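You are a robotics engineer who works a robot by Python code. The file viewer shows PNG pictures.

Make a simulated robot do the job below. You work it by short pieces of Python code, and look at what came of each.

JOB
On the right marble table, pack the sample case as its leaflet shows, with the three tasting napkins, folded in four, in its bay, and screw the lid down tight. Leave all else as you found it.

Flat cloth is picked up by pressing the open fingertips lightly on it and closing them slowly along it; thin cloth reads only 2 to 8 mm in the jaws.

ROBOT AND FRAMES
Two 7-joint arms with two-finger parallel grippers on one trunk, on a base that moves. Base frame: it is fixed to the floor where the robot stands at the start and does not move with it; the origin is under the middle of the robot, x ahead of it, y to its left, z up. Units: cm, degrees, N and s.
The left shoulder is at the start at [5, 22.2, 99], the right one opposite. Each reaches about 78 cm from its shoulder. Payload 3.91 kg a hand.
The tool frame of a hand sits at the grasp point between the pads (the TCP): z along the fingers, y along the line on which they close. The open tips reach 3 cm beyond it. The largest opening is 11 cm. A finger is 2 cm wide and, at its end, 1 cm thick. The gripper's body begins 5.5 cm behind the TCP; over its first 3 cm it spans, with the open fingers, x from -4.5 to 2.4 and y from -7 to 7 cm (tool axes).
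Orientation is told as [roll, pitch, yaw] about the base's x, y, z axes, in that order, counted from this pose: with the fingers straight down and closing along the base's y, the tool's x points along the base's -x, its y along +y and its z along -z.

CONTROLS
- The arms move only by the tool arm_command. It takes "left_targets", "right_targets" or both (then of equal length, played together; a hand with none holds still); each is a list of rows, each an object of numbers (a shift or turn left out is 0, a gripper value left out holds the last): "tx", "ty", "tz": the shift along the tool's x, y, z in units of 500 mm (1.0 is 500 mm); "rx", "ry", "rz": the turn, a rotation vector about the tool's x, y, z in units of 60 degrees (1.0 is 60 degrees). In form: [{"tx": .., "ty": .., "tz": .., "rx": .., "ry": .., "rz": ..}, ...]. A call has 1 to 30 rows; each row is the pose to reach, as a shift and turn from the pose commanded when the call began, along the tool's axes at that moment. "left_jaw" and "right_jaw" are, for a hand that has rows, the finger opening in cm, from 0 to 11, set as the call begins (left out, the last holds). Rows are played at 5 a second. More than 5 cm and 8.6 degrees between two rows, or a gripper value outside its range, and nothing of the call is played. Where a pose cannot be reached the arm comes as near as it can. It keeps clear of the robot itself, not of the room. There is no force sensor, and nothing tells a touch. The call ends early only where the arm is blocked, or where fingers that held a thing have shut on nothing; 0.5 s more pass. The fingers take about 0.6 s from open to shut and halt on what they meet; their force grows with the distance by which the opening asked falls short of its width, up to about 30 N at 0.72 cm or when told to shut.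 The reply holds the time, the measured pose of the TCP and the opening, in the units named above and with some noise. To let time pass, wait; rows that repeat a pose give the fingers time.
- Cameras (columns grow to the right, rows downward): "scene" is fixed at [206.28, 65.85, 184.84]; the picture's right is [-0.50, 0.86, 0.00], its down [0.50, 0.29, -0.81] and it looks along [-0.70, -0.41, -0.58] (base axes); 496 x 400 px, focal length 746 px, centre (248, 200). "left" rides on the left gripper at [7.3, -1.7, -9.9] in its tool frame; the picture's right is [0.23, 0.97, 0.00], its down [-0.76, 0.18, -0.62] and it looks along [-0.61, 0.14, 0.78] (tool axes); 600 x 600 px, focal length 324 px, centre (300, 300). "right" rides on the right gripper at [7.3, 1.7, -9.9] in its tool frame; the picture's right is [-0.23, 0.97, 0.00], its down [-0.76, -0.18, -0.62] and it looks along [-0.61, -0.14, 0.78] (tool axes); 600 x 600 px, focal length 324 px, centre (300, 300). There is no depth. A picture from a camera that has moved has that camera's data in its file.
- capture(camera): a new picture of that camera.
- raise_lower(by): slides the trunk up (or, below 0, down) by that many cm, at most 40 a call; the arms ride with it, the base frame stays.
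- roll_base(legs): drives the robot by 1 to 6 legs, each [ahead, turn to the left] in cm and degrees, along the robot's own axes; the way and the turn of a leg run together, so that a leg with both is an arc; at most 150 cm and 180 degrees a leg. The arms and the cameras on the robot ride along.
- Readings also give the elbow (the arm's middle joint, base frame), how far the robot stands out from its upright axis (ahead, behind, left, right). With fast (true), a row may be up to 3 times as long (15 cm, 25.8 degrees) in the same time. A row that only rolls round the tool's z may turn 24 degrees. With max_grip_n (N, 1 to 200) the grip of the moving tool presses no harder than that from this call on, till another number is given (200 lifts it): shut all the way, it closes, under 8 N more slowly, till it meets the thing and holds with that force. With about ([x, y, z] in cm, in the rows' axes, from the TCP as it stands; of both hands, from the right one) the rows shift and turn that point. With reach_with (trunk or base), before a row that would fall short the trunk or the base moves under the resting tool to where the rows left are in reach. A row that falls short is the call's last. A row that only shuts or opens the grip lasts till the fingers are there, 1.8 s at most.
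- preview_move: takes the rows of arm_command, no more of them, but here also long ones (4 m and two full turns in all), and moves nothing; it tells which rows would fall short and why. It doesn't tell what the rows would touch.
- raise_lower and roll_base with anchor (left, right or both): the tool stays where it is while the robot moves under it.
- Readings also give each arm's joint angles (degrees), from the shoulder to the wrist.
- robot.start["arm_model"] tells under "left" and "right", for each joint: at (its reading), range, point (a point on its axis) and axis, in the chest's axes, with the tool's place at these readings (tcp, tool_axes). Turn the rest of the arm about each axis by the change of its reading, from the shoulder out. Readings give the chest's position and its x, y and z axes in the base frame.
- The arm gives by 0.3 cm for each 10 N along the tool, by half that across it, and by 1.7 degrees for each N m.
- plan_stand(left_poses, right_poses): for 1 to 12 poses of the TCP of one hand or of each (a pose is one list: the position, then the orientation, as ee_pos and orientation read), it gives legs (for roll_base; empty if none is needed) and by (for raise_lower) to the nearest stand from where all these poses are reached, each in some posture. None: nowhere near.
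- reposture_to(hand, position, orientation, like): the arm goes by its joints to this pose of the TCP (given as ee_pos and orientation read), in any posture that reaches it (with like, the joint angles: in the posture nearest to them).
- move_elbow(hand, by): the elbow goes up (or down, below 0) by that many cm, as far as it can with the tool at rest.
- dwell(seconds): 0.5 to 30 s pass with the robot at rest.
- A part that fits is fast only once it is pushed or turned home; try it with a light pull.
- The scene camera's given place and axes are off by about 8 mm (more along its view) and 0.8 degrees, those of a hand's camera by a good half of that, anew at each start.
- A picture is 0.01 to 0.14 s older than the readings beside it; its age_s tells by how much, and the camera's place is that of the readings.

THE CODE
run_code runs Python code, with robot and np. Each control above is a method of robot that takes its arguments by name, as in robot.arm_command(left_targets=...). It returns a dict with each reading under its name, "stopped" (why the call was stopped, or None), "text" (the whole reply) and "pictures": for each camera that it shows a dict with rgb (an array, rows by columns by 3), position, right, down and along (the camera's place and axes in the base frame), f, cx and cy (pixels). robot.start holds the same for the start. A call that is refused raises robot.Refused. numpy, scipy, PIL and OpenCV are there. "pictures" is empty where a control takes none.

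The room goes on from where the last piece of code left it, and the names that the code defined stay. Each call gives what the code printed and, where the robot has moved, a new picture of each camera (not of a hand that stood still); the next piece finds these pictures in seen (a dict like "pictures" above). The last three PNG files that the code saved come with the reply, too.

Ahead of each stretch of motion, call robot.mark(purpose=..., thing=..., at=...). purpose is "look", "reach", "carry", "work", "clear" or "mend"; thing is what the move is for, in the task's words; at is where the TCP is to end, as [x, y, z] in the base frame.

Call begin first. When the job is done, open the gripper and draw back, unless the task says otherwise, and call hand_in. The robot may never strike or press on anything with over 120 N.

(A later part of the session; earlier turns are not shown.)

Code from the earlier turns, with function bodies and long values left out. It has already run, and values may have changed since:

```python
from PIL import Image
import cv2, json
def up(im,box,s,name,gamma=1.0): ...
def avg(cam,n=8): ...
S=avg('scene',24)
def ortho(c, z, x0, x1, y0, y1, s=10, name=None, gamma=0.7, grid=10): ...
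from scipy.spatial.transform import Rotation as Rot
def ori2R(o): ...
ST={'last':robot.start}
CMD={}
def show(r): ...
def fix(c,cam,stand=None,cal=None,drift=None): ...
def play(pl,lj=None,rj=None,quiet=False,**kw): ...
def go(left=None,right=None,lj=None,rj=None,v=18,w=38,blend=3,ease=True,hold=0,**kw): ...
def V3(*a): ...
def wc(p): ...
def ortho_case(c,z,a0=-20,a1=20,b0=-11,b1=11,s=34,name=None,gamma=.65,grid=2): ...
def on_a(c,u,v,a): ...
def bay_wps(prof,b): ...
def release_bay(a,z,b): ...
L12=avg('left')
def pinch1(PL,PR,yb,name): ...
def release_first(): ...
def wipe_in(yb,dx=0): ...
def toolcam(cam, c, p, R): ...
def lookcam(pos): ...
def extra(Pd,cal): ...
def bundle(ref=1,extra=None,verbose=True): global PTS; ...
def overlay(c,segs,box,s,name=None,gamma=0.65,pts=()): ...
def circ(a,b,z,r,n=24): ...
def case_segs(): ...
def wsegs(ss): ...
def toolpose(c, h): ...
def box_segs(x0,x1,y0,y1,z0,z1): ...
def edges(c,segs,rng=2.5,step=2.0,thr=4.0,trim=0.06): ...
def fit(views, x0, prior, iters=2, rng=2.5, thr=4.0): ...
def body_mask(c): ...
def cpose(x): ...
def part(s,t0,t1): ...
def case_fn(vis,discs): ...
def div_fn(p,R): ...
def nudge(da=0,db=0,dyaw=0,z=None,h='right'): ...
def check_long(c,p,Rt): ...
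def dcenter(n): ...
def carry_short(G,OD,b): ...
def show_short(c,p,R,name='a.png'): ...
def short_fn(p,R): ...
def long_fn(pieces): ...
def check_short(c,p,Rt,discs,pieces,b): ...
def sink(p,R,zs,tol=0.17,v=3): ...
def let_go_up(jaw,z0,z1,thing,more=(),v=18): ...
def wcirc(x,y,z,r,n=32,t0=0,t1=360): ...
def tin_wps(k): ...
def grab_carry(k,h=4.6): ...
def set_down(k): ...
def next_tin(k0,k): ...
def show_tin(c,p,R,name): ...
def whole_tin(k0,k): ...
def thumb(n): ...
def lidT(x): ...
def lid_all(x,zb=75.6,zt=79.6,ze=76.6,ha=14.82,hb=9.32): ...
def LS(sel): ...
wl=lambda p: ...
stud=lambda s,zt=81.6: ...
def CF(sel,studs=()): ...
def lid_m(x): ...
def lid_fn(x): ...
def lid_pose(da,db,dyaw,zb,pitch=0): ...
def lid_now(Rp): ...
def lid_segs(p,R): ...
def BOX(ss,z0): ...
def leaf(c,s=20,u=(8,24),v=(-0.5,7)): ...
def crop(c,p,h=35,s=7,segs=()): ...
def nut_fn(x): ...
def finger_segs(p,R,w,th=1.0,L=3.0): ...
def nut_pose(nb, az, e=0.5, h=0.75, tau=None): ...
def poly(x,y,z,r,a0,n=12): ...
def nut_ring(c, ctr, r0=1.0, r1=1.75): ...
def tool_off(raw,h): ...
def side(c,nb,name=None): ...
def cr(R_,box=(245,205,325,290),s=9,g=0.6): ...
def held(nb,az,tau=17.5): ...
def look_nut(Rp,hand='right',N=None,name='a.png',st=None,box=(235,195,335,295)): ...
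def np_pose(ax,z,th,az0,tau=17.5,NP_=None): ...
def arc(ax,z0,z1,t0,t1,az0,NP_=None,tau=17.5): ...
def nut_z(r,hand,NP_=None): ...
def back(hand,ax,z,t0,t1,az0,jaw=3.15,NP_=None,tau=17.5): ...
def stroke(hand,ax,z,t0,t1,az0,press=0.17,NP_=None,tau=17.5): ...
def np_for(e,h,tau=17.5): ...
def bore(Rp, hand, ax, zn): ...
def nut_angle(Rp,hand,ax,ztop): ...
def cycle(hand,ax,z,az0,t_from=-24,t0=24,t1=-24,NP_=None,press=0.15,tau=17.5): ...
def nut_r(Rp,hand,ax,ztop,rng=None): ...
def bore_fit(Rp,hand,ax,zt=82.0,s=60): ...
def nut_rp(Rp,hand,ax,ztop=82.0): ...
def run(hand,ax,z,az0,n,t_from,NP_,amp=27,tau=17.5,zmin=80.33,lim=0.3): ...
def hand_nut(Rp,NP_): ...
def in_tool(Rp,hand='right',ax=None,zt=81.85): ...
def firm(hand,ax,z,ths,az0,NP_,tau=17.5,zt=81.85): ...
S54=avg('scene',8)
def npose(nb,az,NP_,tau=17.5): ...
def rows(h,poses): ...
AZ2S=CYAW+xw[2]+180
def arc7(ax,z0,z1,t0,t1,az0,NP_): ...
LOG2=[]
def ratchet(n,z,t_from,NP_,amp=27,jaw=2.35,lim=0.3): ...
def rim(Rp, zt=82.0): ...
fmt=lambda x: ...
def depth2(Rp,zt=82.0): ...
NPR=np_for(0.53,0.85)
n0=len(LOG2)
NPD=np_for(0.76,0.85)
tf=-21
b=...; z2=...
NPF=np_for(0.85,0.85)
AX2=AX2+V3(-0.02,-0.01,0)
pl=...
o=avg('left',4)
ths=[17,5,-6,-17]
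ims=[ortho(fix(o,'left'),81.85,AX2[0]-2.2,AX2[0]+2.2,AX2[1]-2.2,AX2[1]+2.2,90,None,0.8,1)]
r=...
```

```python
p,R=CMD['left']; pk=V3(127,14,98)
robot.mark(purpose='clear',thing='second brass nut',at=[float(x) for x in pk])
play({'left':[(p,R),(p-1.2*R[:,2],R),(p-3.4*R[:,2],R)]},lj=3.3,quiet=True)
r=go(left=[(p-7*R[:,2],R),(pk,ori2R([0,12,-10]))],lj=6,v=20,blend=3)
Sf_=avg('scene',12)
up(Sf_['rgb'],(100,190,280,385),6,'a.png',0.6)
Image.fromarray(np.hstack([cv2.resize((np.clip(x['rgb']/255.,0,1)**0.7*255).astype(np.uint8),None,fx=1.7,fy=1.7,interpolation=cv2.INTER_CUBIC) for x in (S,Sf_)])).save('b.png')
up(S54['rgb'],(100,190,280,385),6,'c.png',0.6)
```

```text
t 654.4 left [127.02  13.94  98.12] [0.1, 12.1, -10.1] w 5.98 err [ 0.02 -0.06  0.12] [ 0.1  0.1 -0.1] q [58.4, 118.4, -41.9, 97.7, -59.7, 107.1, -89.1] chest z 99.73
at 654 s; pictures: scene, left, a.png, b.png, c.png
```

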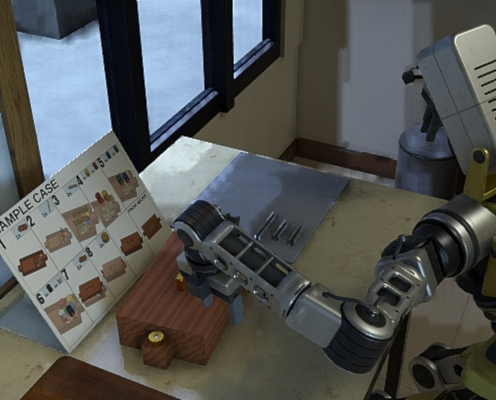

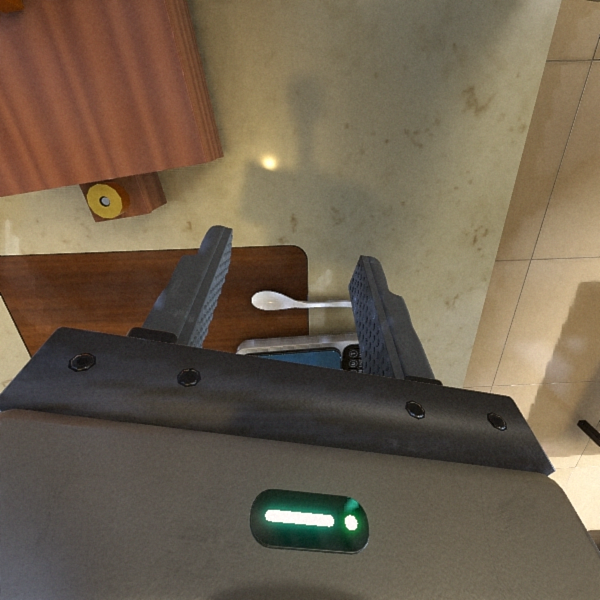

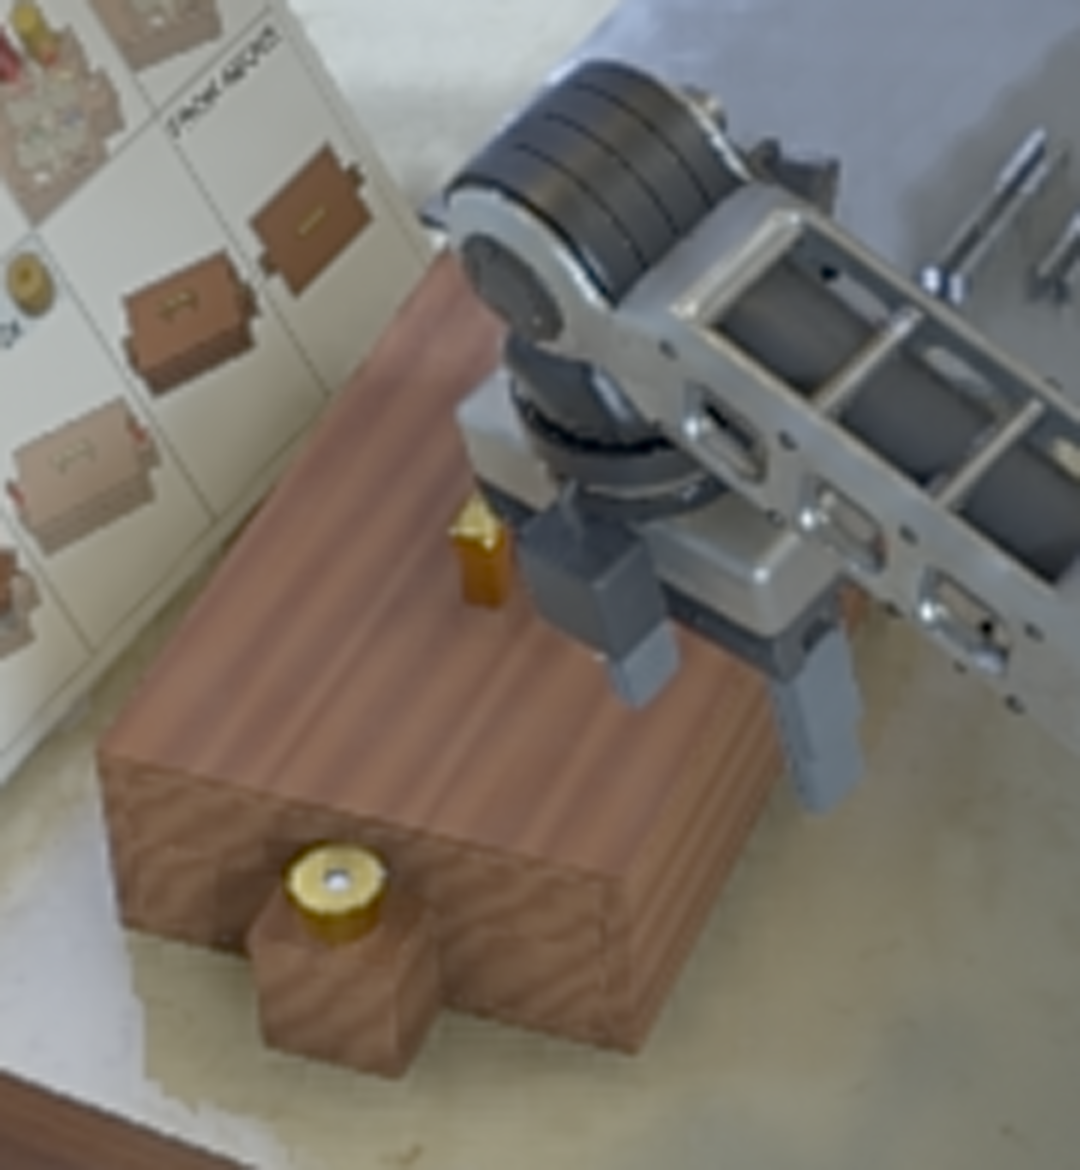

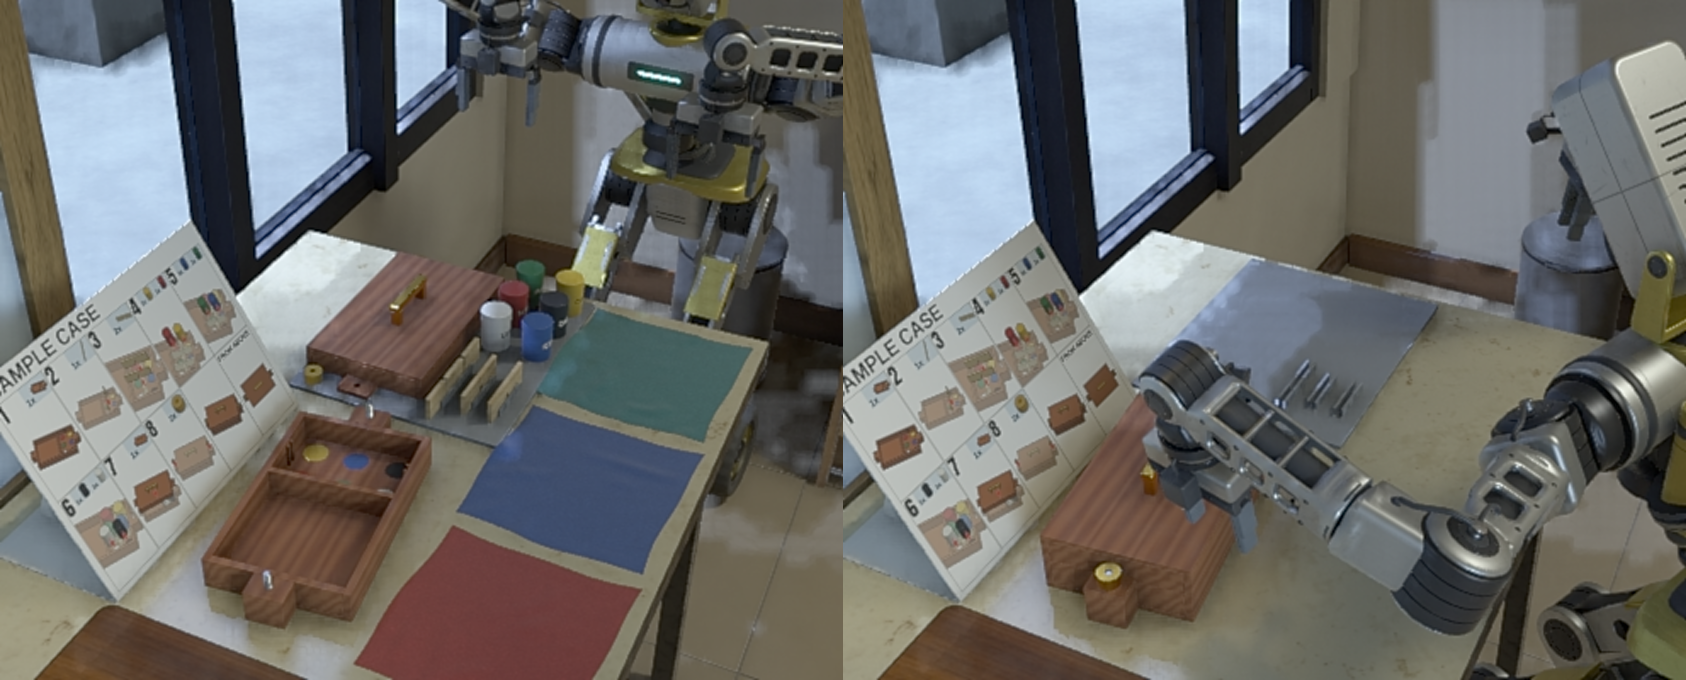

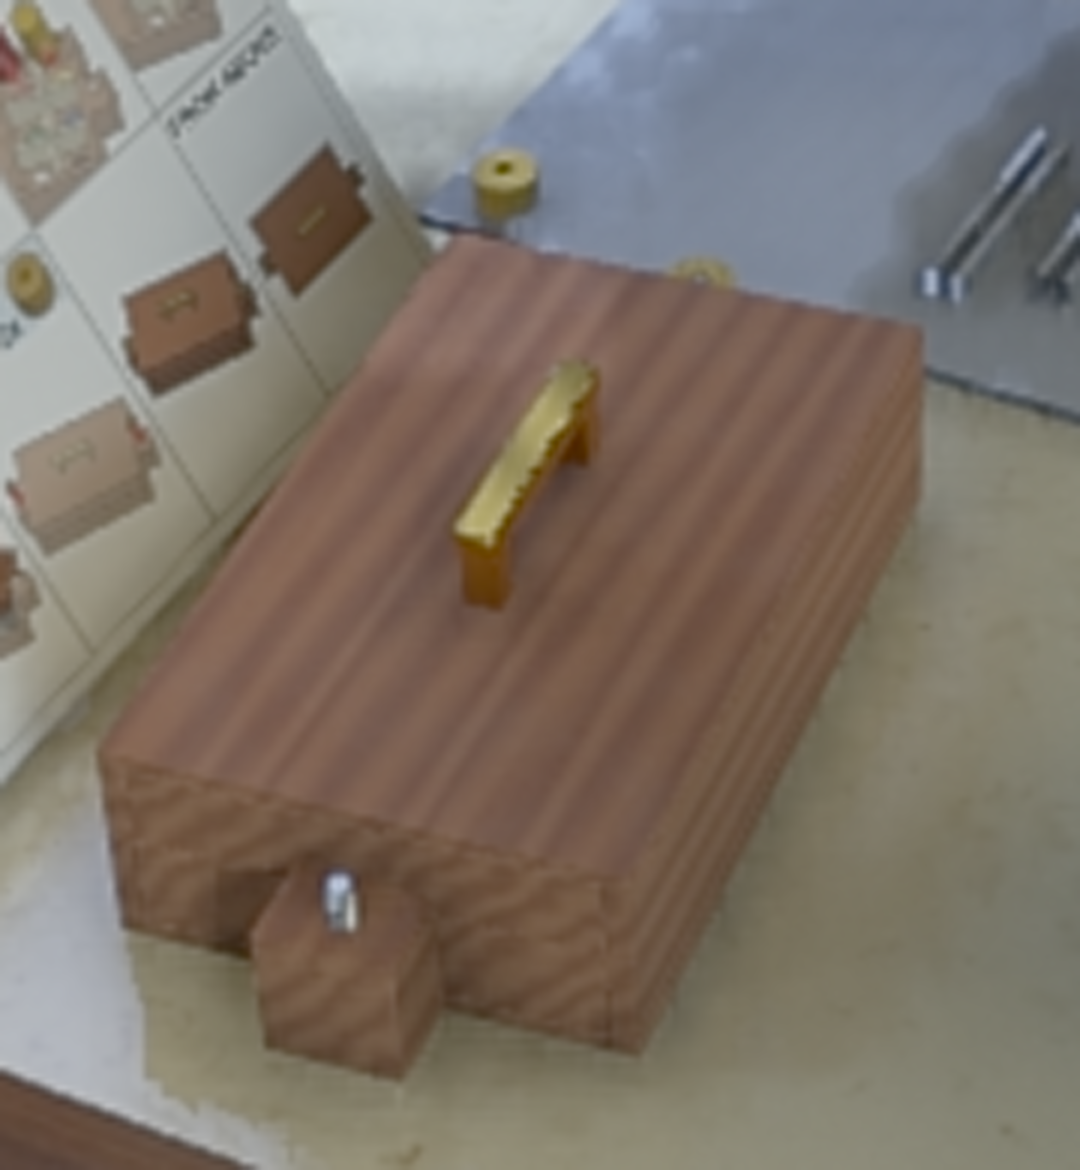

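```python
show(ST['last'])
Lf=avg('left',6)
ims=[ortho(fix(x,'left'),77,126,150,-5,32,16,None,0.7,5) for x in (L12,LOG2[0][1],Lf)]
Image.fromarray(np.hstack(ims)).save('a.png')
```

```text
t 654.4 stopped None | base [84.47, 52.01, -109.2] chest [84.49, 51.75, 99.73] out [45.0, 29.0, 61.0, 55.0]
   left [127.02, 13.94, 98.12] [0.1, 12.1, -10.1] w 5.98 q [58.4, 118.4, -41.9, 97.7, -59.7, 107.1, -89.1] el [132.5, 40.6, 107.8]
   right [46.39, 24.52, 96.0] [0.1, 8.3, 126.0] w 3.3 q [93.5, 64.3, -63.4, 112.8, -75.6, 108.3, -2.8] el [32.5, 49.2, 101.5]
at 654 s; pictures: a.png
```

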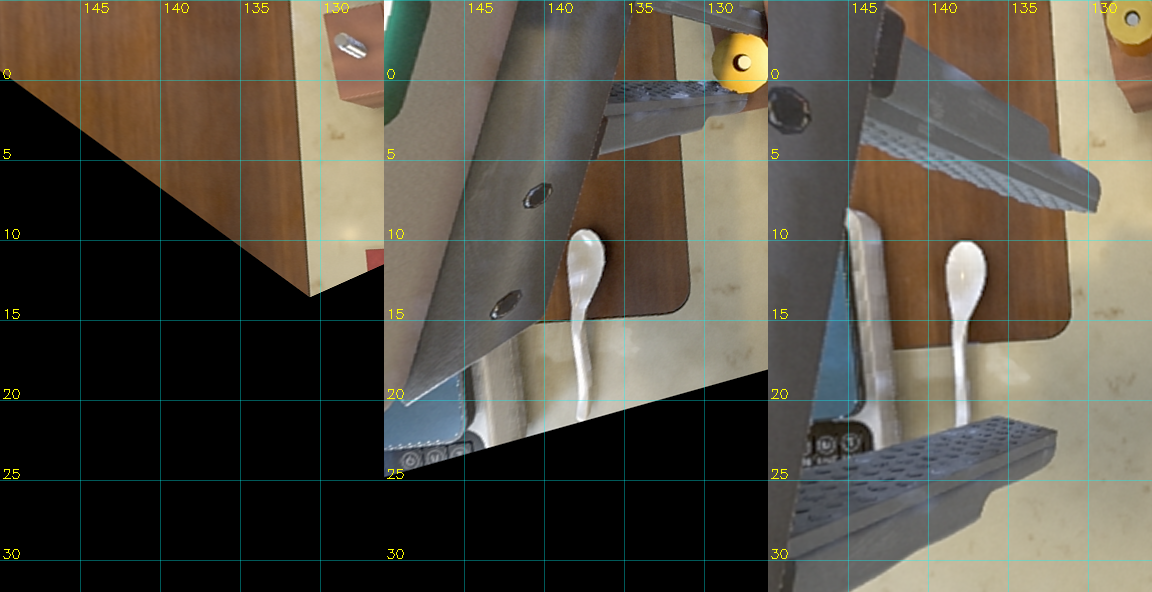

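Request:
hand_in()

```text
Handed in.
```

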